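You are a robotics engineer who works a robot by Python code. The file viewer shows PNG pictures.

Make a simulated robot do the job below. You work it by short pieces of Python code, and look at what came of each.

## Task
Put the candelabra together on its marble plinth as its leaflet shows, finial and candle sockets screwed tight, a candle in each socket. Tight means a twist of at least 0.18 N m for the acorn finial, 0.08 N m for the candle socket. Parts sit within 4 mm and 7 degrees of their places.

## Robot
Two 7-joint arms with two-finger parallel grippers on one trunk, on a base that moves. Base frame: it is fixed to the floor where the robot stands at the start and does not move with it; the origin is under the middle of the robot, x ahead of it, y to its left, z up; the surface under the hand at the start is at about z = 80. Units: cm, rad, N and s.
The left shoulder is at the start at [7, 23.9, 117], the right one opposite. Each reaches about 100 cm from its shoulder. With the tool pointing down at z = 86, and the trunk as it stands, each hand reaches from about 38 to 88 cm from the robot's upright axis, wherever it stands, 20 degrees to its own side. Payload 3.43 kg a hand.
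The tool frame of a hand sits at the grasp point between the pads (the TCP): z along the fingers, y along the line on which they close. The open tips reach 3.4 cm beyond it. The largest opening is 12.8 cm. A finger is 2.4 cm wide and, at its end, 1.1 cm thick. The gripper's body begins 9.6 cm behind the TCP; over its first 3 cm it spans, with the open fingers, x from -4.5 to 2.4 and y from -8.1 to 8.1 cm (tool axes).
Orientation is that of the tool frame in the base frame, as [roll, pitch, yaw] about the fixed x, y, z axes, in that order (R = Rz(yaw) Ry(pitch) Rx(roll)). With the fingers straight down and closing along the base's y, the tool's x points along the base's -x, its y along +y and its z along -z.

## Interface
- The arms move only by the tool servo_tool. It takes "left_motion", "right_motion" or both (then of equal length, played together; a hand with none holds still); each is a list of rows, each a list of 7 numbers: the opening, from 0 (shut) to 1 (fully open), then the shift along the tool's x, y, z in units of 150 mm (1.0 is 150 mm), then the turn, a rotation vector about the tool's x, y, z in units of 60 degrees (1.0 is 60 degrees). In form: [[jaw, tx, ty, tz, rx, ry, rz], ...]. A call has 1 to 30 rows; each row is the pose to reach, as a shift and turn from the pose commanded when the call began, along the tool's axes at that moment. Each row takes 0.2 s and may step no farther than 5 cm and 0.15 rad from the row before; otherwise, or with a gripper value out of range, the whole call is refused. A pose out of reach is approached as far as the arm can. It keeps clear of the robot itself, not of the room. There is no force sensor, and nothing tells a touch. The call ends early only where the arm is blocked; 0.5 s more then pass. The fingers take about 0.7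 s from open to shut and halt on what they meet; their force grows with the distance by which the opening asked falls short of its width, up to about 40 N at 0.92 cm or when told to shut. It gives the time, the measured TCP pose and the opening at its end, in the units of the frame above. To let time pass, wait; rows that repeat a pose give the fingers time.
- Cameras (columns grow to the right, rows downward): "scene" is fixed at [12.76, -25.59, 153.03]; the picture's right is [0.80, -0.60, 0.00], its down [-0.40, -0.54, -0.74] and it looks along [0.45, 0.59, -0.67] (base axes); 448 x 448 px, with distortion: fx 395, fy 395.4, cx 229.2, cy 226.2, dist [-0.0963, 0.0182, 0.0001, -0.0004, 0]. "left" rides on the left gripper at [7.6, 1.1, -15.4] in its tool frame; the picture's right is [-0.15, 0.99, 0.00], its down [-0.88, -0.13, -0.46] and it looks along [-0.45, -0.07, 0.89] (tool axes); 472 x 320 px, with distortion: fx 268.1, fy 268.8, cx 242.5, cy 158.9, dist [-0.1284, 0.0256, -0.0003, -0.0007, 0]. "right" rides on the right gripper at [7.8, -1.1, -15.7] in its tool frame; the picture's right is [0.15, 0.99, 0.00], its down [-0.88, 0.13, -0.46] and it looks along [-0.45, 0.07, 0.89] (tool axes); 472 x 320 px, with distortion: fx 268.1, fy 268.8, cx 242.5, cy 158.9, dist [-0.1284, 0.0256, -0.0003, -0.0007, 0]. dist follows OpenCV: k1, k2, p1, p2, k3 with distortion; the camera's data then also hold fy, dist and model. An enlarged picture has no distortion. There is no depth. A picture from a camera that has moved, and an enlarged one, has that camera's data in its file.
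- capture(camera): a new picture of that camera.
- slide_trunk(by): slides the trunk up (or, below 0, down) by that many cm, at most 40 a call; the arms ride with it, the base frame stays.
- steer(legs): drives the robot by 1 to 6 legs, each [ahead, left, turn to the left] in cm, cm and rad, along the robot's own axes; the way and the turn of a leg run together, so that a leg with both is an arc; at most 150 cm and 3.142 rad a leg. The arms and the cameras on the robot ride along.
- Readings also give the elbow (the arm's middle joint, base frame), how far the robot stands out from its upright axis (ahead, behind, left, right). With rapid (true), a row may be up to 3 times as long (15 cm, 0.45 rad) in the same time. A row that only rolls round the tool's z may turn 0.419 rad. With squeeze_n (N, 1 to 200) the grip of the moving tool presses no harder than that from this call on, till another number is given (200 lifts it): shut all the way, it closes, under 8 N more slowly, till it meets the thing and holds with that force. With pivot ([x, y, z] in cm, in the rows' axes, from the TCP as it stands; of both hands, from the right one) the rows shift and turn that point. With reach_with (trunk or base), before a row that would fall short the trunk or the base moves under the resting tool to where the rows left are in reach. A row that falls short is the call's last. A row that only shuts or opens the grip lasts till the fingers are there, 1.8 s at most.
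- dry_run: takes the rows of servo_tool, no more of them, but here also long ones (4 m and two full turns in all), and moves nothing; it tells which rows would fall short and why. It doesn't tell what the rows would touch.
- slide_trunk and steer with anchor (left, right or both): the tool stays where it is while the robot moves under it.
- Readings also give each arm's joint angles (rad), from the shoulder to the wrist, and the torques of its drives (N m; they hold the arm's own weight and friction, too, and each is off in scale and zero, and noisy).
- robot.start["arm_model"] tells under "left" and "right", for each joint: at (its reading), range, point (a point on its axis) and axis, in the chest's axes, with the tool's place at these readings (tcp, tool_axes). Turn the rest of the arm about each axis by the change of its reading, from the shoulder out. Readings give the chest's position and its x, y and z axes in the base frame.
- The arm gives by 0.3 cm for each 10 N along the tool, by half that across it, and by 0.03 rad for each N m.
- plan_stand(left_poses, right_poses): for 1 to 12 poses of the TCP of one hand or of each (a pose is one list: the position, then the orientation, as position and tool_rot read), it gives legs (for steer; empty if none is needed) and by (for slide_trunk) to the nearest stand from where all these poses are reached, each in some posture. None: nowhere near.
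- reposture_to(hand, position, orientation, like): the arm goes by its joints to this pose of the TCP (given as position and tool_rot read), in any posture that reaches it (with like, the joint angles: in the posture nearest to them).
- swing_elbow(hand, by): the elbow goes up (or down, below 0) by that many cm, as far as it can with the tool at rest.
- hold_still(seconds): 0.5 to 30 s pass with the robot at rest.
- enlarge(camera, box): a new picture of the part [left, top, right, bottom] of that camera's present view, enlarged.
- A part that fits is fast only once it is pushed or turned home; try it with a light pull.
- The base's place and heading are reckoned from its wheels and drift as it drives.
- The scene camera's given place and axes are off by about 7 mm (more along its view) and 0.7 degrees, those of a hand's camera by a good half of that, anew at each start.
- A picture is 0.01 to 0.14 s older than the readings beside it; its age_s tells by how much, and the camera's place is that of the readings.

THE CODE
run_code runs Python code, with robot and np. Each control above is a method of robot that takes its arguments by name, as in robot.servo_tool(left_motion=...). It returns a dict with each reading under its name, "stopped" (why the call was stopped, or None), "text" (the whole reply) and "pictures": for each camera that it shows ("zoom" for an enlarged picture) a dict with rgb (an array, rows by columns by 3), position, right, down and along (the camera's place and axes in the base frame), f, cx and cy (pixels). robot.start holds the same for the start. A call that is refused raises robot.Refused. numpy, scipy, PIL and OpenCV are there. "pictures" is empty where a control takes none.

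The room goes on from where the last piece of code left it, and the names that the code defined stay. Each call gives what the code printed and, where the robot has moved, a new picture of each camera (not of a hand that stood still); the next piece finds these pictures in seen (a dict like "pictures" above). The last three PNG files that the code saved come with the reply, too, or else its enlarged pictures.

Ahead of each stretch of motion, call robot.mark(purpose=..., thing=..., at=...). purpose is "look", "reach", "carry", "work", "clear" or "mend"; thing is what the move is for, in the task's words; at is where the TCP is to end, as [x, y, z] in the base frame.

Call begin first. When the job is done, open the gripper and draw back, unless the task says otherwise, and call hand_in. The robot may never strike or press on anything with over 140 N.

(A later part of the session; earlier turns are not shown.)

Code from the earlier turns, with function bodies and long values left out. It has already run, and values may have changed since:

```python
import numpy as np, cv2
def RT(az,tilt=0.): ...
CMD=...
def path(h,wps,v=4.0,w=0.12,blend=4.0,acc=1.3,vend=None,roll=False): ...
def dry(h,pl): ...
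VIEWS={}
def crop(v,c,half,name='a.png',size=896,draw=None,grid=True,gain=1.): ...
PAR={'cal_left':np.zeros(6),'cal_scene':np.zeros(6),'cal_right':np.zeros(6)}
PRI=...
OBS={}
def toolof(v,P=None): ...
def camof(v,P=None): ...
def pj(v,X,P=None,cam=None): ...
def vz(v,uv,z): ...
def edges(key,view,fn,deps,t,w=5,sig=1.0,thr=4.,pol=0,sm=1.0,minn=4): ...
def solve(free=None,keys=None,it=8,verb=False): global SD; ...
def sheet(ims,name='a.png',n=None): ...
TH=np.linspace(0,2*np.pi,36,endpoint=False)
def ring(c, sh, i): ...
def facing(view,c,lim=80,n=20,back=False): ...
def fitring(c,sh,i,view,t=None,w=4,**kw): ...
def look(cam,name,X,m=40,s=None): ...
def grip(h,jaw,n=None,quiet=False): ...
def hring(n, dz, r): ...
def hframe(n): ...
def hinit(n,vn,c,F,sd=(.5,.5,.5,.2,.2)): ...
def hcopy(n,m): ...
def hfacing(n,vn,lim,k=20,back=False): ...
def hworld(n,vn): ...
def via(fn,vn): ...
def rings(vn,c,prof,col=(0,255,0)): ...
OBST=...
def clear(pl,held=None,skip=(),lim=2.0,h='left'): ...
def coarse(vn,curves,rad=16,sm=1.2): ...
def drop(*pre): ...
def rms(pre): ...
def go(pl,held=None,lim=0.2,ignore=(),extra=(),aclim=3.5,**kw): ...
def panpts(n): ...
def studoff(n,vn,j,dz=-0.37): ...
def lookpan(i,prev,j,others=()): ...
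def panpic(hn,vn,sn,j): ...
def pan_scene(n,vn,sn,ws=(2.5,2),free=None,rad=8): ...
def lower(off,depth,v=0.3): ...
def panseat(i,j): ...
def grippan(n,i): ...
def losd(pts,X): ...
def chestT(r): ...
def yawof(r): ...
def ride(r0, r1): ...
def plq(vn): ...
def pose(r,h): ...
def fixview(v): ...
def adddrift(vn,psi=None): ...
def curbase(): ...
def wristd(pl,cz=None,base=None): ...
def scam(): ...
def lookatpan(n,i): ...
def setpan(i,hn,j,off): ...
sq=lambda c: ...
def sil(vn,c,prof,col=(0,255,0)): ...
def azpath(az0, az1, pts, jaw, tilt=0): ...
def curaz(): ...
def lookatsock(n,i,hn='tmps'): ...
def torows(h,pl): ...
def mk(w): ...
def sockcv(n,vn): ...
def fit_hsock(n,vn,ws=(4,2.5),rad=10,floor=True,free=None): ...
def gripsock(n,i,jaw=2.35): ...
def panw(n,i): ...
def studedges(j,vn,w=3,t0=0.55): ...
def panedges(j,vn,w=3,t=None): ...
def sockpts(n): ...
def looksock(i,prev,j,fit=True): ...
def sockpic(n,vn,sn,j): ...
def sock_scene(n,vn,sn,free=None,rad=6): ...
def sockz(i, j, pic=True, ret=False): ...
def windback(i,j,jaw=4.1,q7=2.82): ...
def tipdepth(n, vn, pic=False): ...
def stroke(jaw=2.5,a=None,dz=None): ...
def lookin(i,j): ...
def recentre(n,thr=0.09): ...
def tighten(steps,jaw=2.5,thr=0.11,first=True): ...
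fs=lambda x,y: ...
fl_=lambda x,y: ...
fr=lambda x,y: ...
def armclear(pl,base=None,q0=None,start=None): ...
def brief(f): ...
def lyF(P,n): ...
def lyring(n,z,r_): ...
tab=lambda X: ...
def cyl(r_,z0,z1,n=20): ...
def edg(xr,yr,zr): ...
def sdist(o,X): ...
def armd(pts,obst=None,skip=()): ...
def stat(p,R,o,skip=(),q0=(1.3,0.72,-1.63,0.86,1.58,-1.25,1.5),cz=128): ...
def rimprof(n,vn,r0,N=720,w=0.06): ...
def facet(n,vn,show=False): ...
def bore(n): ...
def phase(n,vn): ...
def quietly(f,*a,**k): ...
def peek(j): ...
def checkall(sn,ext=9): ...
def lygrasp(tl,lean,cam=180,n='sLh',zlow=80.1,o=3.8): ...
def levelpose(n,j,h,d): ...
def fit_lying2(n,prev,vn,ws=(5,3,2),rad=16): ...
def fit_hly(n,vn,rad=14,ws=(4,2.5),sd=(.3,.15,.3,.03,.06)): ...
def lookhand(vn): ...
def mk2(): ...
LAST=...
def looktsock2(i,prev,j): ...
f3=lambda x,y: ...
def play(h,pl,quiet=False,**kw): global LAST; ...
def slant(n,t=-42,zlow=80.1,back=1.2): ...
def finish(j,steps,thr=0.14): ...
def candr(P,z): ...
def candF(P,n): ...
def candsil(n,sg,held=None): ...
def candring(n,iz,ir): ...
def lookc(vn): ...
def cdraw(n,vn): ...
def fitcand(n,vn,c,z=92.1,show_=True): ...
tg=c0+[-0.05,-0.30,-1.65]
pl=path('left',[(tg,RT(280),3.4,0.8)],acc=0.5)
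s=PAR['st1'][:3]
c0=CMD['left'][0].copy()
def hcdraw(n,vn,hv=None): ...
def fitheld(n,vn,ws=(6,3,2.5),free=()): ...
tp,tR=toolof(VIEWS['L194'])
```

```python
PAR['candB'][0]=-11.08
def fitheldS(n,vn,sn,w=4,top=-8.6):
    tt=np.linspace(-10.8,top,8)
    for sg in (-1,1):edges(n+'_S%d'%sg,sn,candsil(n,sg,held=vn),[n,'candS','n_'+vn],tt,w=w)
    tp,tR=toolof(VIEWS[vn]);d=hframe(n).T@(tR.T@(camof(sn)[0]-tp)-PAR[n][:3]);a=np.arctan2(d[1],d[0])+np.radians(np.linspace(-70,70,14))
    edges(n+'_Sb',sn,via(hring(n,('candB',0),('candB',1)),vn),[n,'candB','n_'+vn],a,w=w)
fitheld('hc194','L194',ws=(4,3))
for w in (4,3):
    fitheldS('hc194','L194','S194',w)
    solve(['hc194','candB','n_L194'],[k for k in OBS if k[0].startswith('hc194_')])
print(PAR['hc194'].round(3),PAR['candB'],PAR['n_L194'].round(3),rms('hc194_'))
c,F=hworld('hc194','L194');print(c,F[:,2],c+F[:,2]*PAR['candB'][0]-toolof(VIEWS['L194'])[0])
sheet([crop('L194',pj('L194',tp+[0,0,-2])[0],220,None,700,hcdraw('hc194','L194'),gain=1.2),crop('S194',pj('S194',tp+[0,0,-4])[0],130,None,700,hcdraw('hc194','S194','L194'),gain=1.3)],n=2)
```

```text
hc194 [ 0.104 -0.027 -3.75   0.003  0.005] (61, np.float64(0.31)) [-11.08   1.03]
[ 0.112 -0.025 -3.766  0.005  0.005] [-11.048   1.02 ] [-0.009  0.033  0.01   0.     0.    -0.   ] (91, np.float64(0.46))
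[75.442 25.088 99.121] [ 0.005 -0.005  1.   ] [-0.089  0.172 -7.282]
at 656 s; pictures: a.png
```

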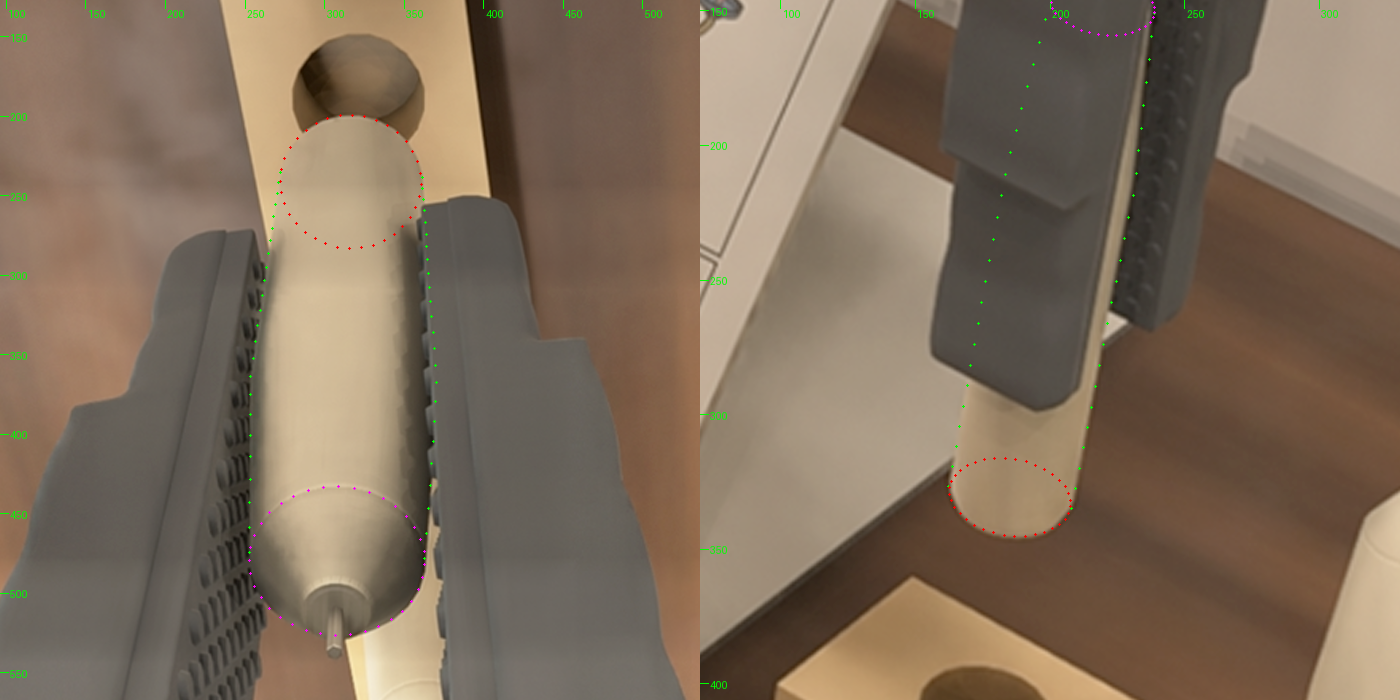

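```python
SK=[np.r_[PAR['st%d'%j][:2],102.76] for j in range(4)]
look('scene','S195',[s+d for s in SK for d in ([0,0,2],[0,0,-5])],20)
ims=[]
for j in range(4):
    n='rim%d'%j;PAR[n]=SK[j].copy();PRI[n]=(PAR[n].copy(),np.array([.2,.2,.04]))
    for w in (3,2):
        fitring(n,'sockS',0,'S195',t=facing('S195',SK[j],110,20,back=True),w=w)
        fitring(n,'sockS',1,'S195',t=facing('S195',SK[j],70,14,back=True),w=w)
        solve([n],[k for k in OBS if k[0].startswith(n+'.')])
    print(n,PAR[n].round(3),(PAR[n]-SK[j]).round(3),rms(n+'.'))
    ims.append(crop('S195',pj('S195',SK[j]+[0,0,-1])[0],60,None,450,rings('S195',PAR[n],[(0,1.495),(0,1.185)]),gain=1.3))
sheet(ims,n=2)
def heldpts(n):
    F=hframe(n);z=np.linspace(PAR['candB'][0],0,24);t=np.linspace(0,2*np.pi,12,endpoint=False)
    X=np.array([[1.04*np.cos(a),1.04*np.sin(a),zz] for zz in z for a in t]);return PAR[n][:3]+X@F.T
def botT(n):return PAR[n][:3]+hframe(n)[:,2]*PAR['candB'][0]
R=RT(280);b=R@botT('hc194');print(b)
hov=SK[1]+[0,0,1.0]-b
pl=path('left',[(np.array([74.5,25.5,102.]),R,None,2.5),(np.array([58,46,113.5]),R,None,4),(hov+[1.5,-1.8,2.3],R,None,3.5),(hov,R,None,1.0)],blend=5,acc=0.7)
print(len(pl),hov);wristd(pl);clear(pl,heldpts('hc194'),lim=4);armclear(pl);dry('left',pl)
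```

```text
rim0 [ 52.172  62.233 102.762] [0.049 0.013 0.002] (34, np.float64(0.32))
rim1 [ 37.711  71.336 102.767] [0.017 0.095 0.007] (34, np.float64(0.49))
rim2 [ 28.656  56.922 102.766] [-0.045  0.106  0.006] (32, np.float64(0.53))
rim3 [ 43.148  47.828 102.759] [ 0.033 -0.032 -0.001] (34, np.float64(0.61))
[-0.075  0.196 -7.281]
26 [ 37.769  71.045 111.041]
clearance {'finOn': (2.91, 18), 'sockOn1': (0.95, 25), 'stud1': (3.35, 25), 'panOn1': (3.65, 25)}
arm clearance (14.0, 'leaf') 0 elbow zmin 124.4 end [  7.2  62.6 146.3] q end [ 1.12  2.13 -1.54  1.71  1.77 -1.2  -1.56] err 0.02
26 rows: every row is in reach
at 656 s; pictures: scene, a.png
```

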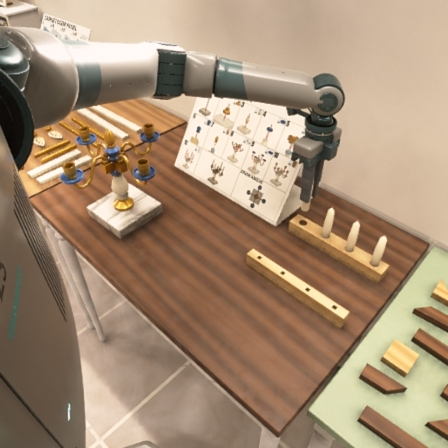

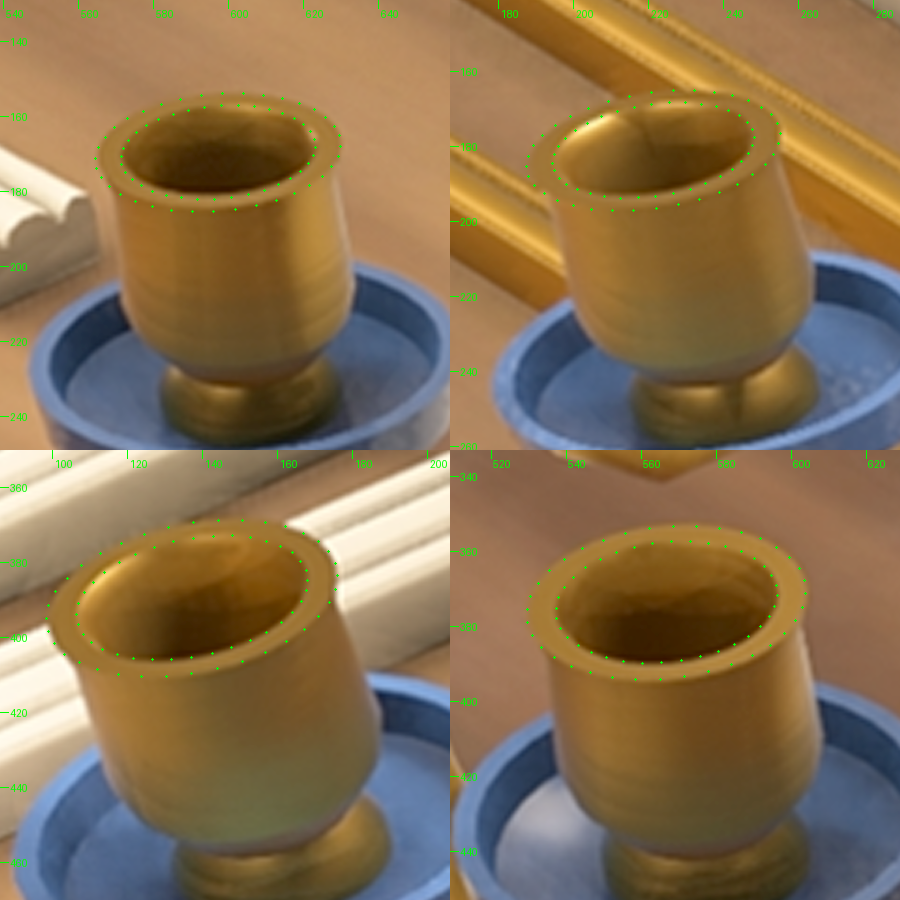

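```python
hov=PAR['rim1']+[0,0,1.0]-b+[0,-0.15,0.1]
pl=path('left',[(np.array([74.5,25.5,102.]),R,None,2.5),(np.array([58.5,46.5,114.]),R,None,4),(hov+[1.5,-1.8,2.5],R,None,3.5),(hov,R,None,1.0)],blend=5,acc=0.7)
go(pl,heldpts('hc194'),lim=0.7)
def hovlook(vn,sn,j):
    lookc(vn);tp,tR=pose(LAST,'left')
    look('scene',sn,[tp+[0,0,-12],tp+[0,0,5],tp+[3,0,-4],tp+[-3,0,-4]],15)
def hovshow(n,vn,sn,rim):
    tp,tR=toolof(VIEWS[vn]);prof=[(0,1.495),(0,1.185)]
    sheet([crop(vn,pj(vn,tp+[0,0,-3])[0],220,None,700,hcdraw(n,vn)+rings(vn,PAR[rim],prof,(0,255,255)),gain=1.2),crop(sn,pj(sn,PAR[rim]+[0,0,2])[0],100,None,700,hcdraw(n,sn,vn)+rings(sn,PAR[rim],prof,(0,255,255)),gain=1.3)],n=2)
hovlook('L196','S196',1)
hcopy('hc196','hc194')
hovshow('hc196','L196','S196','rim1')
```

```text
clearance {'sockOn1': (1.06, 25)}
arm clearance (14.0, 'leaf') 0 elbow zmin 124.4 end [  7.1  62.7 146.2] q end [ 1.13  2.13 -1.54  1.71  1.76 -1.21 -1.56] err 0.02
26 rows: every row is in reach
left t 662.1 pos [ 37.646  71.375 111.18 ] err [-0.14   0.385  0.032] rot err [-0.001  0.005  0.004] open 1.92 stopped None
   q [1.157, 2.138, -1.541, 1.712, 1.752, -1.229, -1.559] tau [-4.51, 13.31, 10.65, -3.42, -0.31, -0.34, 0.05] elbow [7.41, 63.0, 145.68] chest [0.44, 0.37, 137.41]
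L196 tcp [ 37.691  71.352 111.171] e [-0.095  0.362  0.023] [-0.001  0.005  0.004] open 1.92
at 662 s; pictures: scene, left, a.png
```

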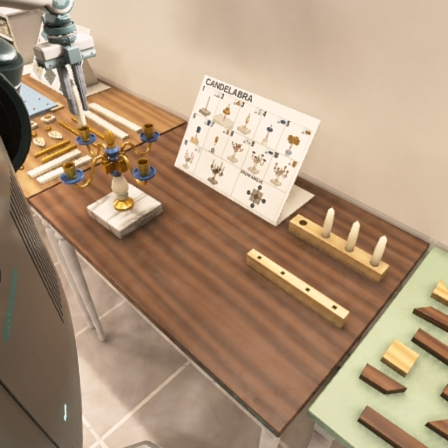

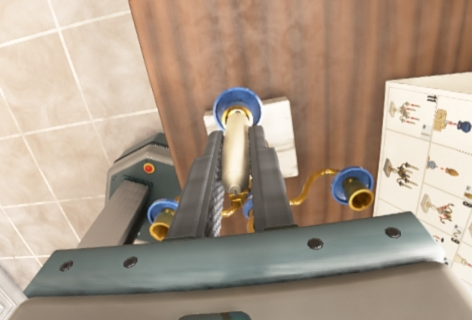

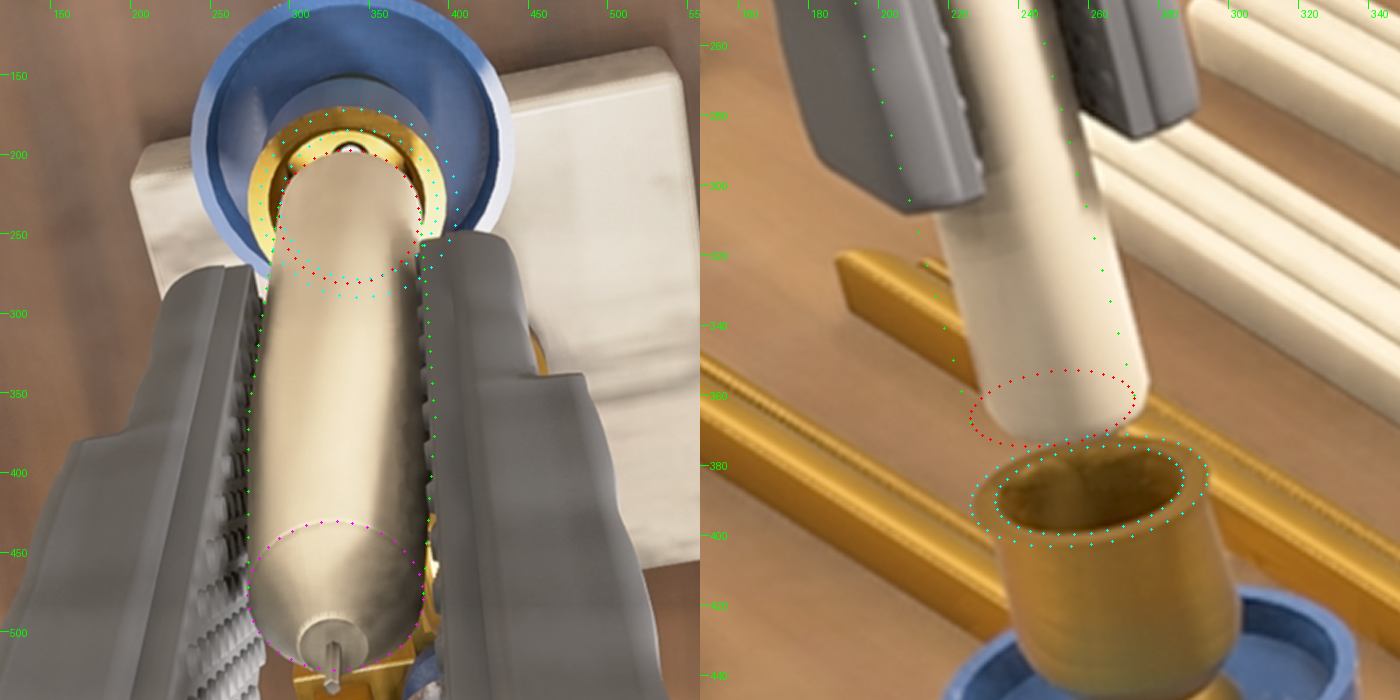

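```python
def hovfit(n,vn,sn,rim,init=True,show_=True,bottom=True):
    PRI['n_'+vn]=(np.zeros(6),np.array([.25,.25,.15,.003,.003,.003]));v=VIEWS[vn]
    fitheld(n,vn,ws=(4,3))
    af=facing(vn,PAR[rim],95,22)
    if init:
        sh=coarse(vn,[(ring(rim,'sockS',0),af),(ring(rim,'sockS',1),af)],14)
        X=vz(vn,pj(vn,PAR[rim])[0]+sh,PAR[rim][2]);PAR['n_'+vn][:2]+=(PAR[rim]-X)[:2];print('shift',sh,PAR['n_'+vn].round(3))
    for w in (4,3,2.5):
        fitring(rim,'sockS',0,vn,t=af,w=w);fitring(rim,'sockS',1,vn,t=facing(vn,PAR[rim],70,16),w=w)
        fitheldS(n,vn,sn,w,top=-8.2)
        fitring(rim,'sockS',0,sn,t=np.r_[facing(sn,PAR[rim],25,5)+np.pi/2,facing(sn,PAR[rim],25,5)-np.pi/2],w=min(w,3))
        fitring(rim,'sockS',1,sn,t=facing(sn,PAR[rim],90,16),w=min(w,3))
        solve([n,'n_'+vn,rim],[k for k in OBS if k[0].startswith(n+'_') or (k[0].startswith(rim+'.') and k[1] in (vn,sn))])
    c,F=hworld(n,vn);bt=c+F[:,2]*PAR['candB'][0];off=bt-PAR[rim]
    print(n,PAR[n].round(3),'noise',PAR['n_'+vn].round(3),'rim',PAR[rim].round(3),rms(n+'_'),rms(rim+'.'));print('bottom-rim',off.round(3),'axis',F[:,2].round(4))
    if show_:hovshow(n,vn,sn,rim)
    return off,F[:,2]
print(PRI['n_L196'])
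off,ax=hovfit('hc196','L196','S196','rim1')
```

```text
(array([0., 0., 0., 0., 0., 0.]), array([0.06 , 0.06 , 0.06 , 0.002, 0.002, 0.002]))
hc196 [ 0.128 -0.032 -3.793  0.005  0.003] (63, np.float64(0.59)) [-11.048   1.02 ]
shift [-8.  0.] [0.193 0.006 0.    0.    0.    0.   ]
hc196 [ 0.136 -0.031 -3.806  0.005  0.003] noise [ 0.225 -0.017 -0.006  0.     0.    -0.   ] rim [ 37.741  71.361 102.768] (92, np.float64(0.5)) (98, np.float64(0.48))
bottom-rim [0.069 0.184 1.157] axis [ 0.006 -0.007  1.   ]
at 662 s; pictures: a.png
```

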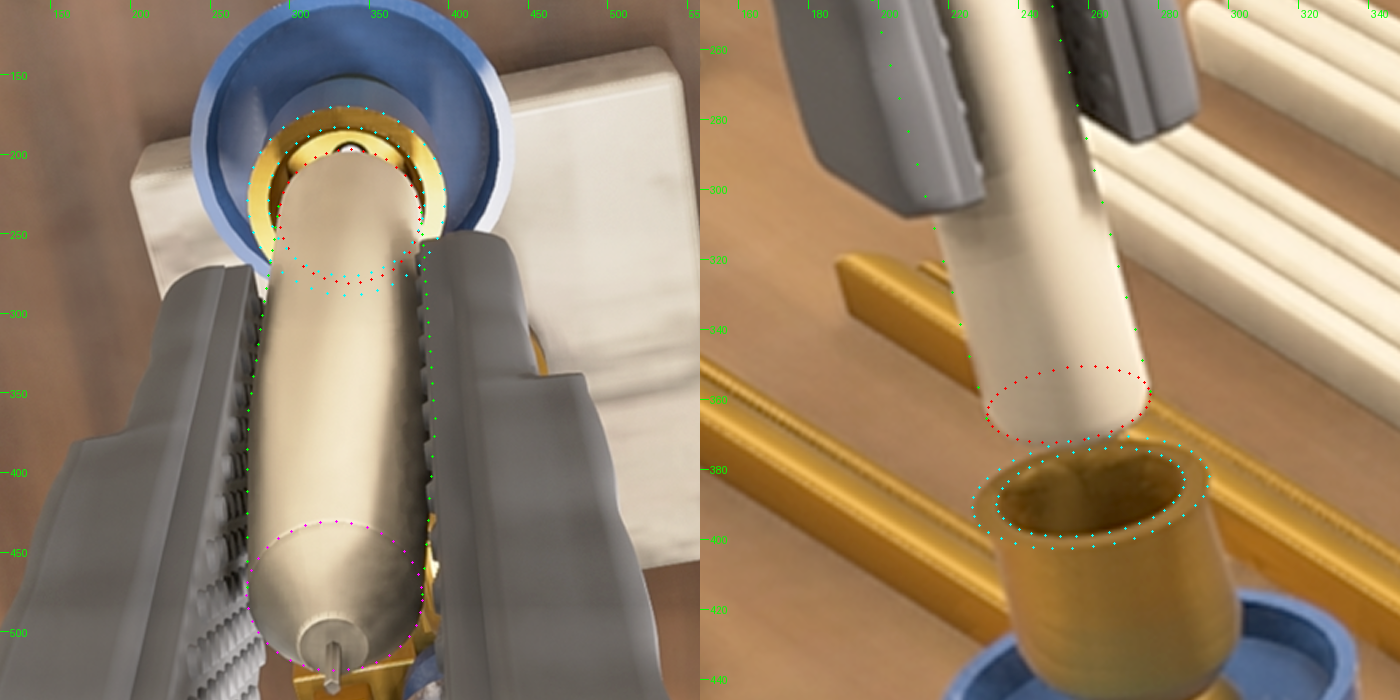

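```python
lower(np.array([0.06,0.13,off[2]]),0.5,v=0.5)
hovlook('L197','S197',1)
hcopy('hc197','hc196');PAR['n_L197']=PAR['n_L196'].copy()
def infit(n,vn,sn,rim,show_=True,depth=0):
    # the candle's end is inside the cup: no bottom ring
    PRI['n_'+vn]=(np.zeros(6),np.array([.25,.25,.15,.003,.003,.003]))
    z0=PAR['candB'][0]+depth+0.3
    for w in (4,3,2.5):
        edges(n+'_sh',vn,hring(n,('candS',3),('candS',2)),[n,'candS'],hfacing(n,vn,100,20,back=True),w=w)
        edges(n+'_sf',vn,hring(n,('candS',3),('candS',2)),[n,'candS'],hfacing(n,vn,70,14),w=w)
        for sg in (-1,1):
            edges(n+'_S%d'%sg,sn,candsil(n,sg,held=vn),[n,'candS','n_'+vn],np.linspace(z0+0.6,max(z0+1.2,-7.9),8),w=w)
        fitring(rim,'sockS',0,vn,t=facing(vn,PAR[rim],95,22),w=w)
        fitring(rim,'sockS',0,sn,t=np.r_[facing(sn,PAR[rim],25,5)+np.pi/2,facing(sn,PAR[rim],25,5)-np.pi/2],w=min(w,3))
        fitring(rim,'sockS',1,sn,t=facing(sn,PAR[rim],70,14),w=min(w,3))
        solve([n,'n_'+vn,rim],[k for k in OBS if k[0].startswith(n+'_') or (k[0].startswith(rim+'.') and k[1] in (vn,sn))])
    c,F=hworld(n,vn);bt=c+F[:,2]*PAR['candB'][0];off=bt-PAR[rim]
    print(n,PAR[n].round(3),'noise',PAR['n_'+vn].round(3),'rim',PAR[rim].round(3),rms(n+'_'),rms(rim+'.'));print('bottom-rim',off.round(3),'axis',F[:,2].round(4))
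    if show_:hovshow(n,vn,sn,rim)
    return off,F[:,2]
PRI['hc197']=(PAR['hc197'].copy(),np.array([.1,.05,.1,.005,.005]))
off,ax=infit('hc197','L197','S197','rim1',depth=0.5)
```

```text
left t 663.6 pos [ 37.778  71.187 109.43 ] err [ 0.052  0.327 -0.061] rot err [-0.004  0.004  0.001] open 1.92 stopped None
   q [1.162, 2.126, -1.585, 1.712, 1.745, -1.189, -1.555] tau [-4.04, 12.53, 10.14, -3.79, -0.59, -0.17, 0.11] elbow [7.79, 63.07, 145.45] chest [0.43, 0.34, 137.41]
L197 tcp [ 37.705  71.19  109.434] e [-0.021  0.33  -0.057] [-0.003  0.005  0.002] open 1.92
hc197 [ 0.143 -0.028 -3.812  0.004  0.002] noise [ 0.109 -0.02   0.057  0.     0.    -0.   ] rim [ 37.73   71.365 102.763] (44, np.float64(0.28)) (143, np.float64(0.44))
bottom-rim [-0.011 -0.004 -0.507] axis [ 0.005 -0.004  1.   ]
at 664 s; pictures: scene, left, a.png
```

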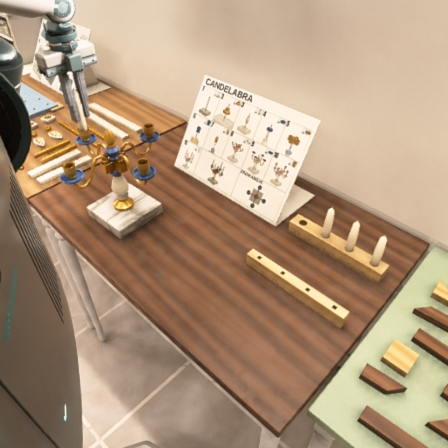

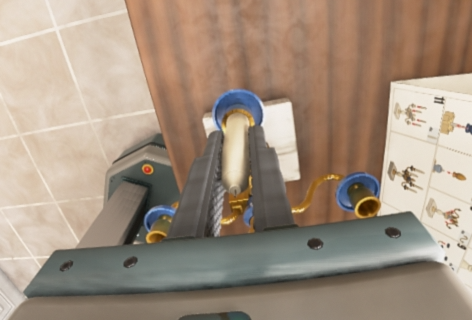

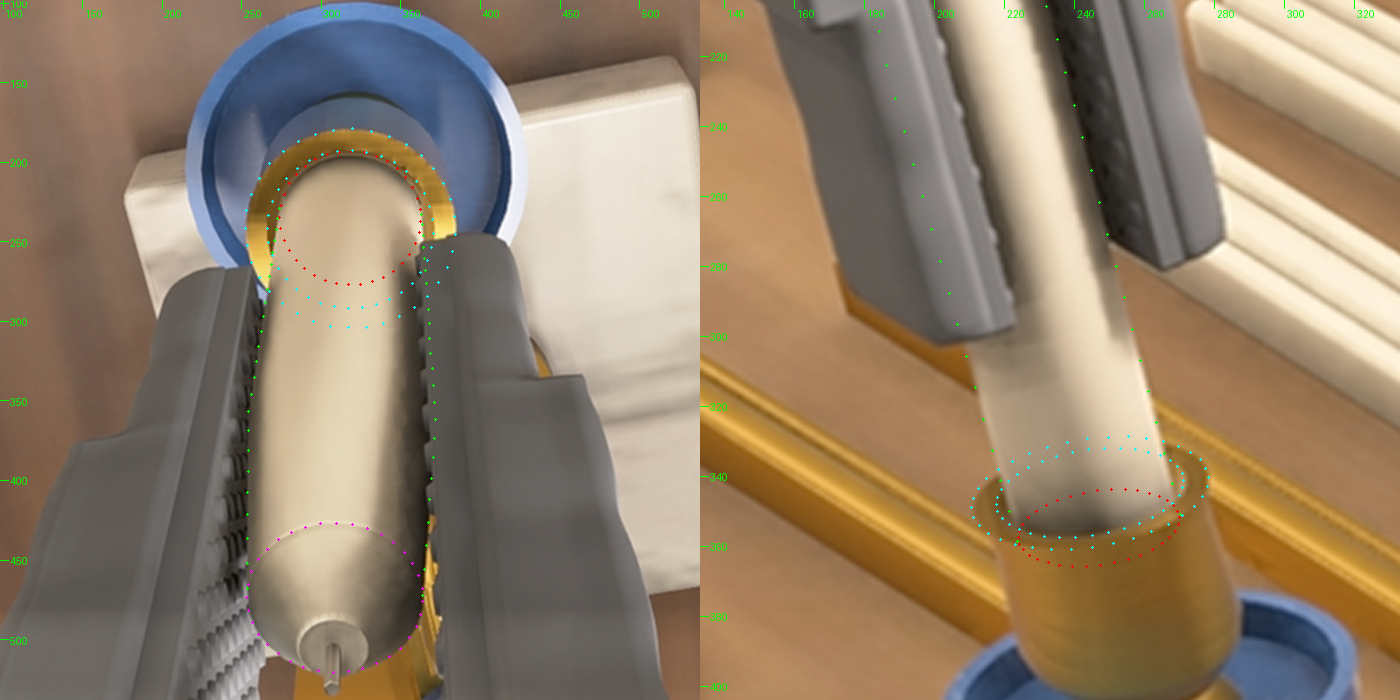

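```python
c0=CMD['left'][0].copy();tau0=np.array(LAST['left_joint torques'])
robot.mark(purpose='work',thing='candle',at=[float(c0[0]),float(c0[1]),float(c0[2]-1.7)])
r=play('left',path('left',[(c0+[0,0,-1.3],None,None,0.45),(c0+[0,0,-1.9],None,None,0.25)],acc=0.3))
print(np.array(r['left_joint torques'])-tau0)
hovlook('L198','S198',1)
hcopy('hc198','hc197');PAR['n_L198']=PAR['n_L197'].copy();PRI['hc198']=(PAR['hc198'].copy(),np.array([.1,.05,.1,.01,.005]))
off,ax=infit('hc198','L198','S198','rim1',depth=2.0)
```

```text
left t 665.2 pos [ 37.609  71.125 107.7  ] err [-0.117  0.265  0.109] rot err [-0.     0.003  0.004] open 1.92 stopped None
   q [1.164, 2.114, -1.628, 1.716, 1.73, -1.143, -1.545] tau [-4.12, 10.12, 7.53, -2.51, 0.24, -0.29, 0.06] elbow [8.03, 63.3, 144.8] chest [0.27, 0.43, 137.39]
[-0.08 -2.41 -2.61  1.28  0.83 -0.12 -0.05]
L198 tcp [ 37.588  71.124 107.689] e [-0.138  0.264  0.098] [0.    0.003 0.004] open 1.92
hc198 [ 0.117 -0.042 -3.762 -0.003 -0.005] noise [-0.017 -0.103 -0.011  0.     0.     0.   ] rim [ 37.618  71.236 102.75 ] (43, np.float64(0.37)) (177, np.float64(2.6))
bottom-rim [-0.052 -0.105 -2.357] axis [-0.004 -0.     1.   ]
at 665 s; pictures: scene, left, a.png
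```

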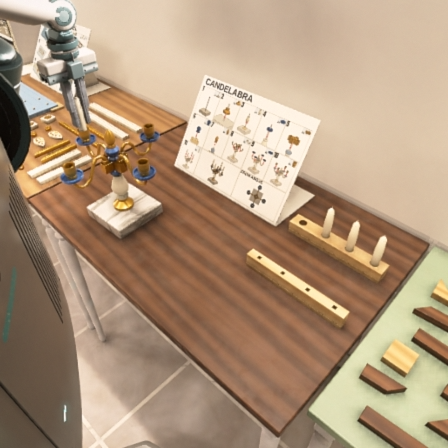

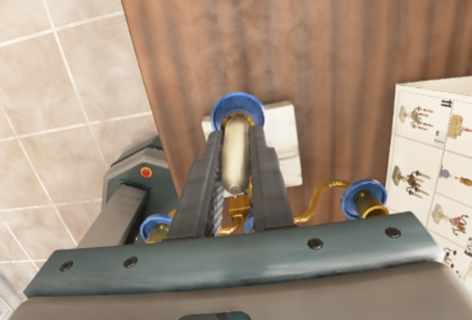

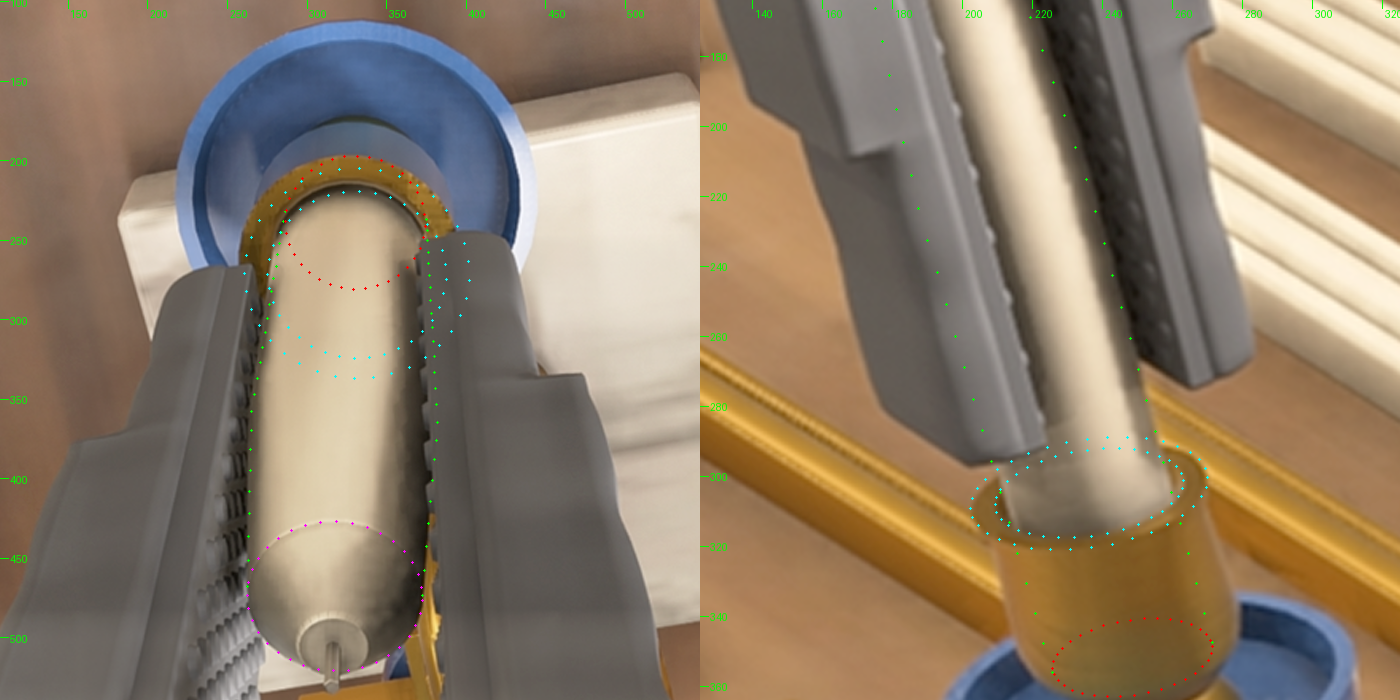

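```python
drop('rim1.');drop('hc198_')
PAR['rim1']=np.array([37.66,71.33,102.76]);PRI['rim1']=(PAR['rim1'].copy(),np.array([.15,.15,.03]))
PAR['hc198']=PAR['hc197'].copy();PAR['n_L198']=PAR['n_L197'].copy()
def infit(n,vn,sn,rim,show_=True,depth=0):
    PRI['n_'+vn]=(np.zeros(6),np.array([.25,.25,.15,.003,.003,.003]))
    z0=PAR['candB'][0]+depth+0.3
    af=facing(vn,PAR[rim],75,22)
    sh=coarse(vn,[(ring(rim,'sockS',0),af),(ring(rim,'sockS',1),af)],9)
    X=vz(vn,pj(vn,PAR[rim])[0]+sh,PAR[rim][2]);PAR['n_'+vn][:2]+=(PAR[rim]-X)[:2];print('shift',sh)
    for w in (3,2.5,2.5):
        edges(n+'_sh',vn,hring(n,('candS',3),('candS',2)),[n,'candS'],hfacing(n,vn,100,20,back=True),w=w)
        edges(n+'_sf',vn,hring(n,('candS',3),('candS',2)),[n,'candS'],hfacing(n,vn,70,14),w=w)
        for sg in (-1,1):
            edges(n+'_S%d'%sg,sn,candsil(n,sg,held=vn),[n,'candS','n_'+vn],np.linspace(z0+0.3,max(z0+0.9,-7.9),8),w=w)
        fitring(rim,'sockS',0,vn,t=af,w=w)
        fitring(rim,'sockS',0,sn,t=np.r_[facing(sn,PAR[rim],25,5)+np.pi/2,facing(sn,PAR[rim],25,5)-np.pi/2],w=min(w,3))
        fitring(rim,'sockS',1,sn,t=facing(sn,PAR[rim],70,14),w=min(w,3))
        solve([n,'n_'+vn,rim],[k for k in OBS if k[0].startswith(n+'_') or (k[0].startswith(rim+'.') and k[1] in (vn,sn))])
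    c,F=hworld(n,vn);bt=c+F[:,2]*PAR['candB'][0];off=bt-PAR[rim]
    print(n,PAR[n].round(3),'noise',PAR['n_'+vn].round(3),'rim',PAR[rim].round(3),rms(n+'_'));print('bottom-rim',off.round(3),'axis',F[:,2].round(4))
    if show_:hovshow(n,vn,sn,rim)
    return off,F[:,2]
off,ax=infit('hc198','L198','S198','rim1',depth=2.0)
for vn in ('L196','L197','L198'):print(vn,VIEWS[vn]['tp'],toolof(VIEWS[vn])[0])
```

```text
shift [-1. -6.]
hc198 [ 0.143 -0.027 -3.813  0.007  0.004] noise [ 0.069 -0.188  0.147  0.    -0.    -0.   ] rim [ 37.602  71.262 102.741] (43, np.float64(0.45))
bottom-rim [-0.042 -0.075 -2.138] axis [ 0.005 -0.011  1.   ]
L196 [ 37.691  71.352 111.171] [ 37.916  71.335 111.165]
L197 [ 37.705  71.19  109.434] [ 37.814  71.17  109.492]
L198 [ 37.588  71.124 107.689] [ 37.658  70.936 107.836]
at 665 s; pictures: a.png
```

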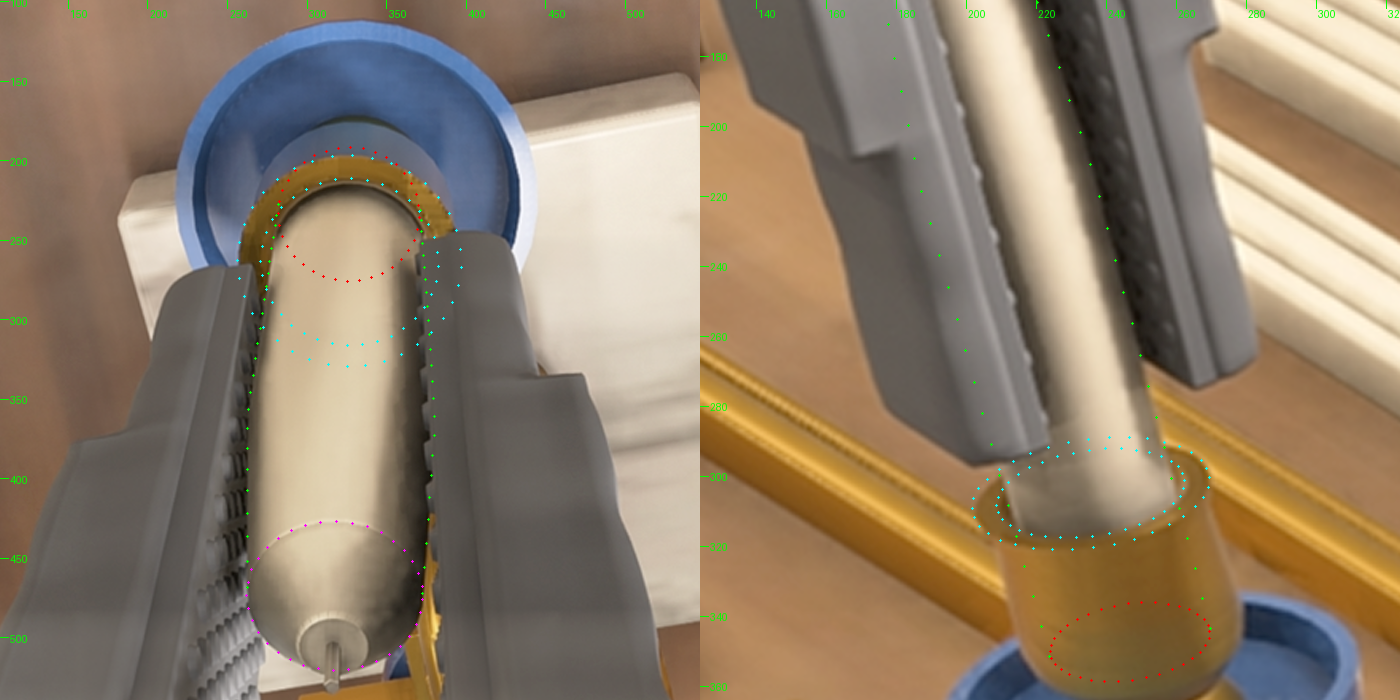

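```python
c1=CMD['left'][0].copy();tau1=np.array(LAST['left_joint torques'])
r=play('left',path('left',[(c1+[0,0,0.5],None,None,0.2)],acc=0.3))
print(np.array(r['left_joint torques'])-tau0)
hovlook('L199','S199',1)
hcopy('hc199','hc198');PAR['n_L199']=PAR['n_L197'].copy();PRI['hc199']=(PAR['hc199'].copy(),np.array([.1,.05,.1,.01,.005]))
off,ax=infit('hc199','L199','S199','rim1',depth=1.8)
print(VIEWS['L199']['tp'],toolof(VIEWS['L199'])[0])
```

```text
left t 666.5 pos [ 37.709  71.126 108.06 ] err [-0.017  0.266 -0.031] rot err [-0.002  0.004  0.004] open 1.92 stopped None
   q [1.161, 2.115, -1.618, 1.712, 1.737, -1.155, -1.55] tau [-3.6, 13.43, 10.46, -4.11, -0.2, -0.33, -0.02] elbow [8.14, 63.14, 145.1] chest [0.23, 0.54, 137.42]
[ 0.44  0.9   0.32 -0.32  0.39 -0.16 -0.13]
L199 tcp [ 37.698  71.123 108.033] e [-0.028  0.263 -0.058] [-0.002  0.005  0.003] open 1.92
shift [ 6. -4.]
hc199 [ 0.145 -0.027 -3.816  0.005  0.003] noise [ 0.122  0.001  0.048  0.    -0.    -0.   ] rim [ 37.725  71.375 102.762] (45, np.float64(0.45))
bottom-rim [-0.007 -0.029 -1.912] axis [ 0.006 -0.007  1.   ]
[ 37.698  71.123 108.033] [ 37.819  71.123 108.081]
at 666 s; pictures: scene, left, a.png
```

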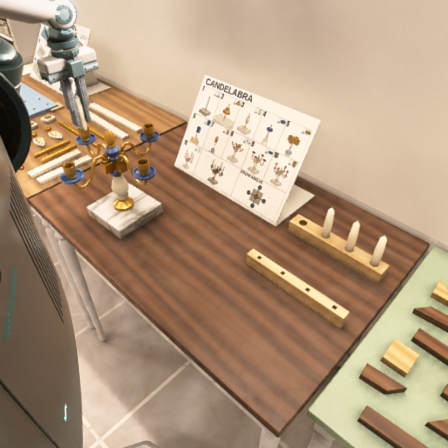

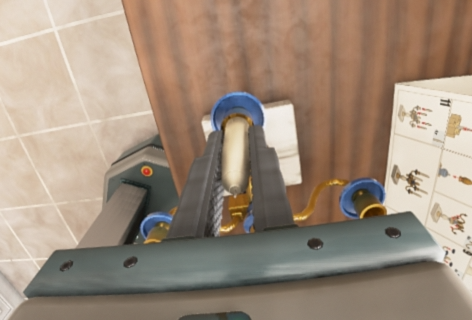

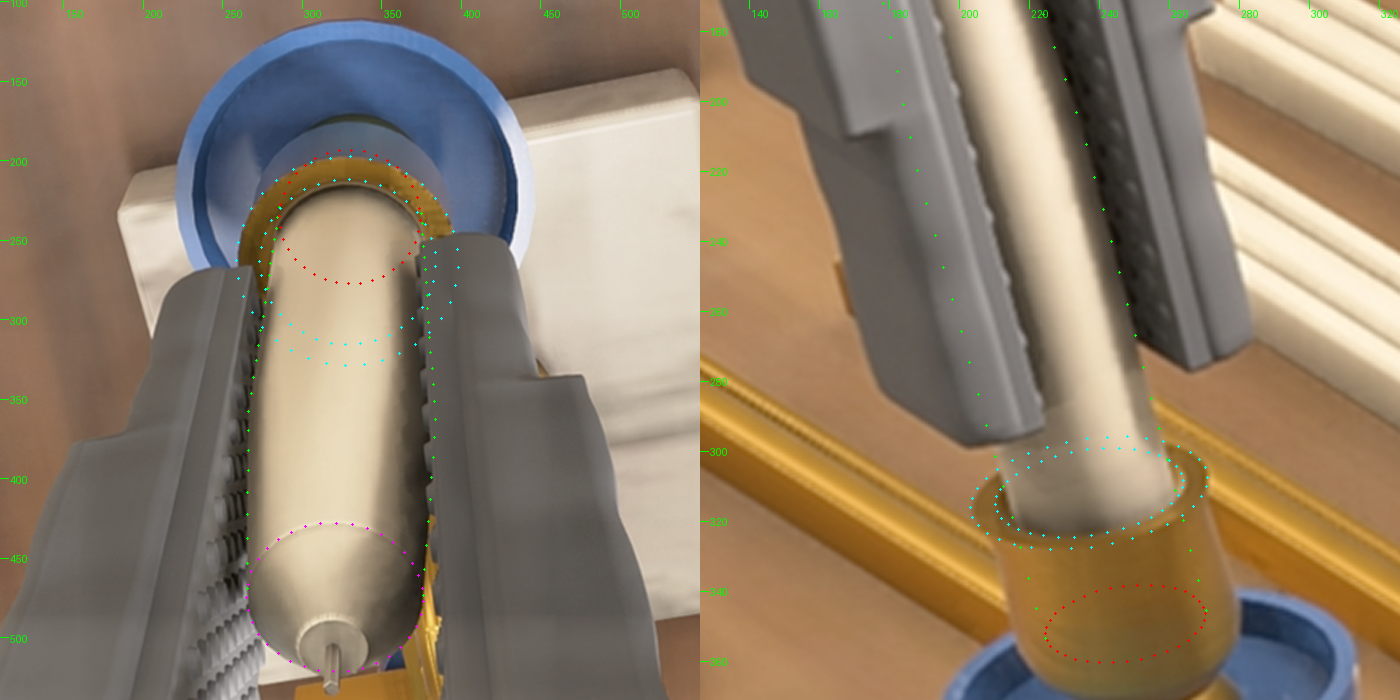

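```python
r=play('left',path('left',[(c1+[0.05,0.03,-0.28],None,None,0.25)],acc=0.3))
print(np.array(r['left_joint torques'])-tau0)
hovlook('L200','S200',1)
hcopy('hc200','hc199');PAR['n_L200']=PAR['n_L198'].copy();PRI['hc200']=(PAR['hc200'].copy(),np.array([.1,.05,.1,.01,.005]))
PRI['rim1']=(np.array([37.7,71.36,102.72]),np.array([.15,.08,.1]))
off,ax=infit('hc200','L200','S200','rim1',depth=2.1)
print(VIEWS['L200']['tp'],toolof(VIEWS['L200'])[0])
```

```text
left t 667.4 pos [ 37.748  71.176 107.72 ] err [-0.028  0.286  0.409] rot err [-0.001  0.002  0.006] open 1.92 stopped None
   q [1.164, 2.11, -1.63, 1.707, 1.737, -1.141, -1.552] tau [-3.69, 10.05, 7.64, -2.73, -0.01, -0.14, 0.0] elbow [8.34, 63.29, 144.98] chest [0.18, 0.38, 137.35]
[ 0.35 -2.48 -2.5   1.06  0.58  0.03 -0.11]
L200 tcp [ 37.645  71.177 107.656] e [-0.131  0.287  0.345] [-0.001  0.002  0.005] open 1.92
shift [-5.  2.]
hc200 [ 0.143 -0.03  -3.813  0.006  0.004] noise [ 0.139 -0.117  0.131  0.    -0.    -0.   ] rim [ 37.692  71.377 102.658] (43, np.float64(0.47))
bottom-rim [-0.001 -0.086 -2.106] axis [ 0.004 -0.009  1.   ]
[ 37.645  71.177 107.656] [ 37.784  71.06  107.787]
at 667 s; pictures: scene, left, a.png
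```

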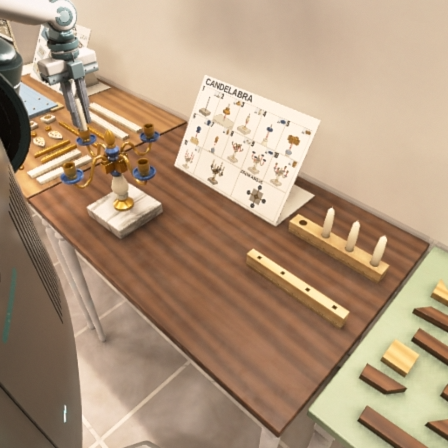

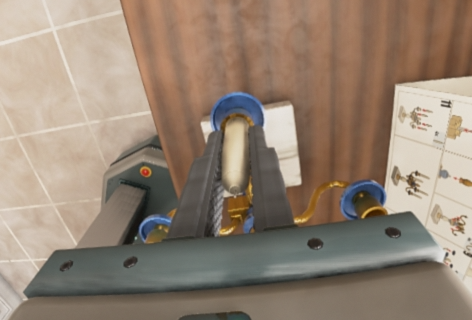

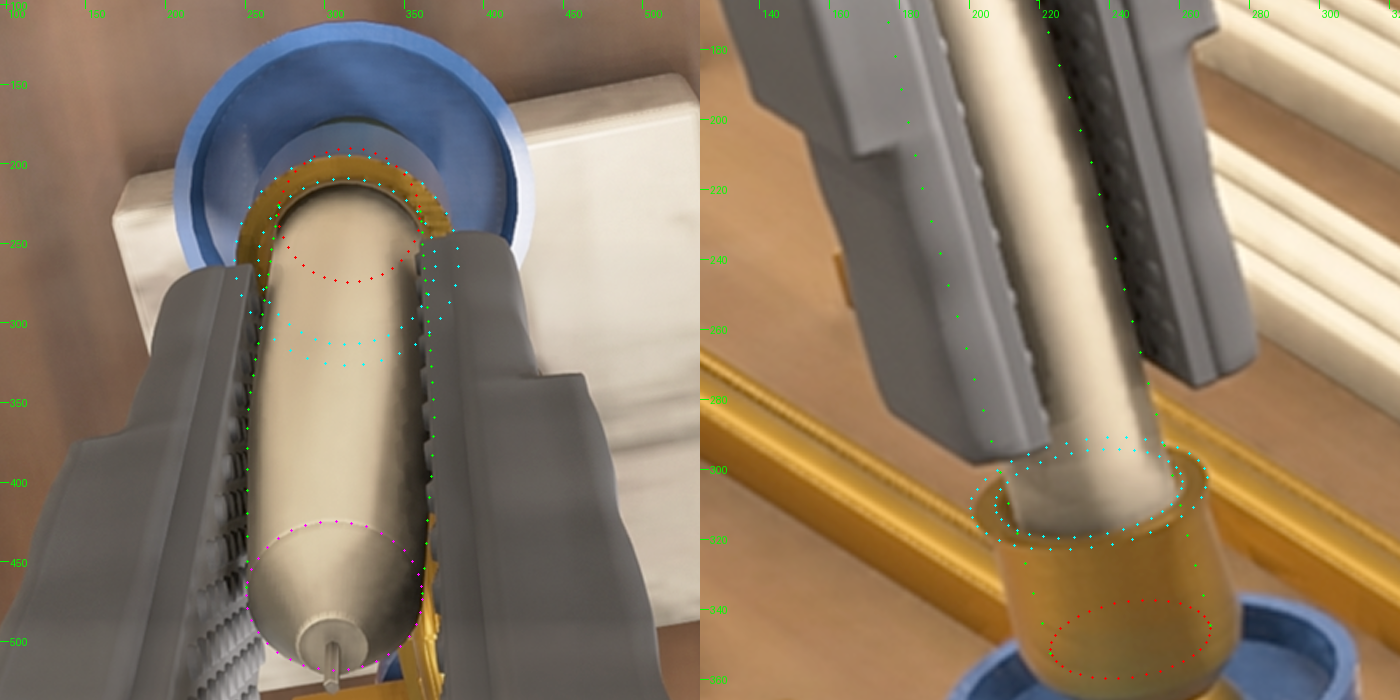

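```python
c0=CMD['left'][0].copy()
def addcand(j,xy):
    OBST['candOn%d'%j]=('c',xy[0],xy[1],1.06,102.7,108.0);OBST['candTop%d'%j]=('c',xy[0],xy[1],0.98,108,111.8);OBST['wickOn%d'%j]=('c',xy[0],xy[1],0.12,111.6,112.5)
addcand(1,c0[:2]+(R@botT('hc200'))[:2])
robot.mark(purpose='clear',thing='candle',at=[float(c0[0]),float(c0[1]),float(c0[2]+9.8)])
R=CMD['left'][1]
pl=[(c0+[0,0,0.3],R,1.45),(c0+[0,0,0.35],R,3.0),(c0+[0,0,0.35],R,4.4)]
play('left',pl,quiet=True)
pl=path('left',[(c0+[0,0,9.8],R,4.4,2.5)],acc=0.9)
go(pl,lim=0.5)
def seatcheck(j,sn,show_=True):
    look('scene',sn,[SK[j]+[0,0,11],SK[j]+[0,0,-4],SK[j]+[3,0,0],SK[j]+[-3,0,0]],15)
    n='cOn%d'%j;rim='rim%d'%j
    PAR[n]=np.r_[PAR[rim][:2],111.68,0,0];PRI[n]=(PAR[n].copy(),np.array([.3,.05,.5,.003,.03]))
    sheet([crop(sn,pj(sn,SK[j]+[0,0,4])[0],150,None,800,cdraw(n,sn)+rings(sn,PAR[rim],[(0,1.495),(0,1.185)],(0,255,255)),gain=1.2)],n=1)
PAR['rim1']=np.array([37.725,71.37,102.762])
seatcheck(1,'S201')
```

```text
clearance {'sockOn1': (1.78, 0), 'candOn1': (1.11, 2), 'candTop1': (1.19, 4)}
arm clearance (14.2, 'wickOn1') 0 elbow zmin 145.0 end [  5.8  62.4 147.5] q end [ 1.12  2.16 -1.39  1.71  1.79 -1.35 -1.56] err 0.01
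7 rows: every row is in reach
left t 670.3 pos [ 37.846  71.317 116.83 ] err [ 0.07   0.428 -0.281] rot err [-0.     0.008  0.006] open 4.42 stopped None
   q [1.127, 2.173, -1.395, 1.712, 1.792, -1.351, -1.567] tau [-4.77, 13.42, 11.04, -4.52, -0.26, -0.35, 0.0] elbow [6.35, 62.43, 147.38] chest [0.39, 0.45, 137.61]
at 670 s; pictures: scene, left, a.png
```

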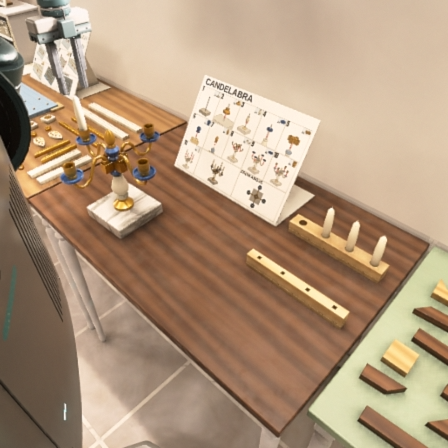

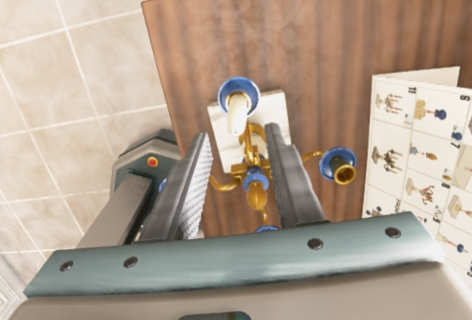

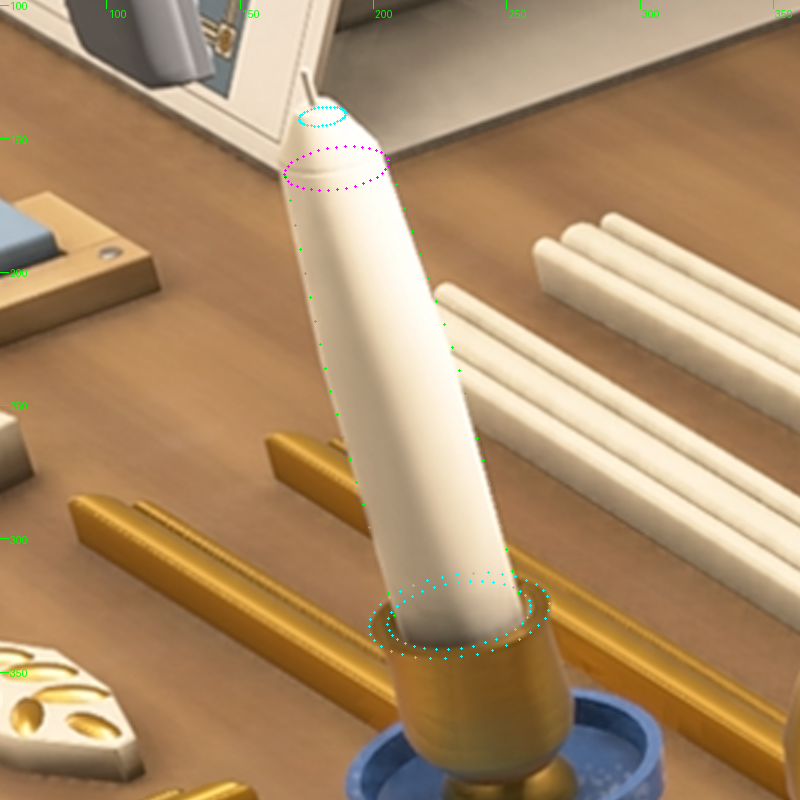

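```python
tp,tR=pose(LAST,'left')
look('left','L201',[SK[1]+d for d in np.array([[3,3,-4],[-3,3,-4],[3,-2,10],[-3,-2,10]])]+[SK[0]+[3,3,-3],SK[0]+[3,-3,0]],20)
PAR['n_L201'][:3]=[0.12,0,0.05]
sheet([crop('L201',pj('L201',SK[1]+[0,0,4])[0],160,None,800,cdraw('cOn1','L201')+rings('L201',PAR['rim1'],[(0,1.495),(0,1.185)],(0,255,255)),gain=1.0),crop('L201',pj('L201',SK[1]+[0,0,4])[0],160,None,800,None,gain=0.9)],n=2)
```

```text
L201 tcp [ 37.87   71.312 116.796] e [ 0.094  0.423 -0.315] [0.    0.008 0.005] open 4.42
at 670 s; pictures: a.png
```

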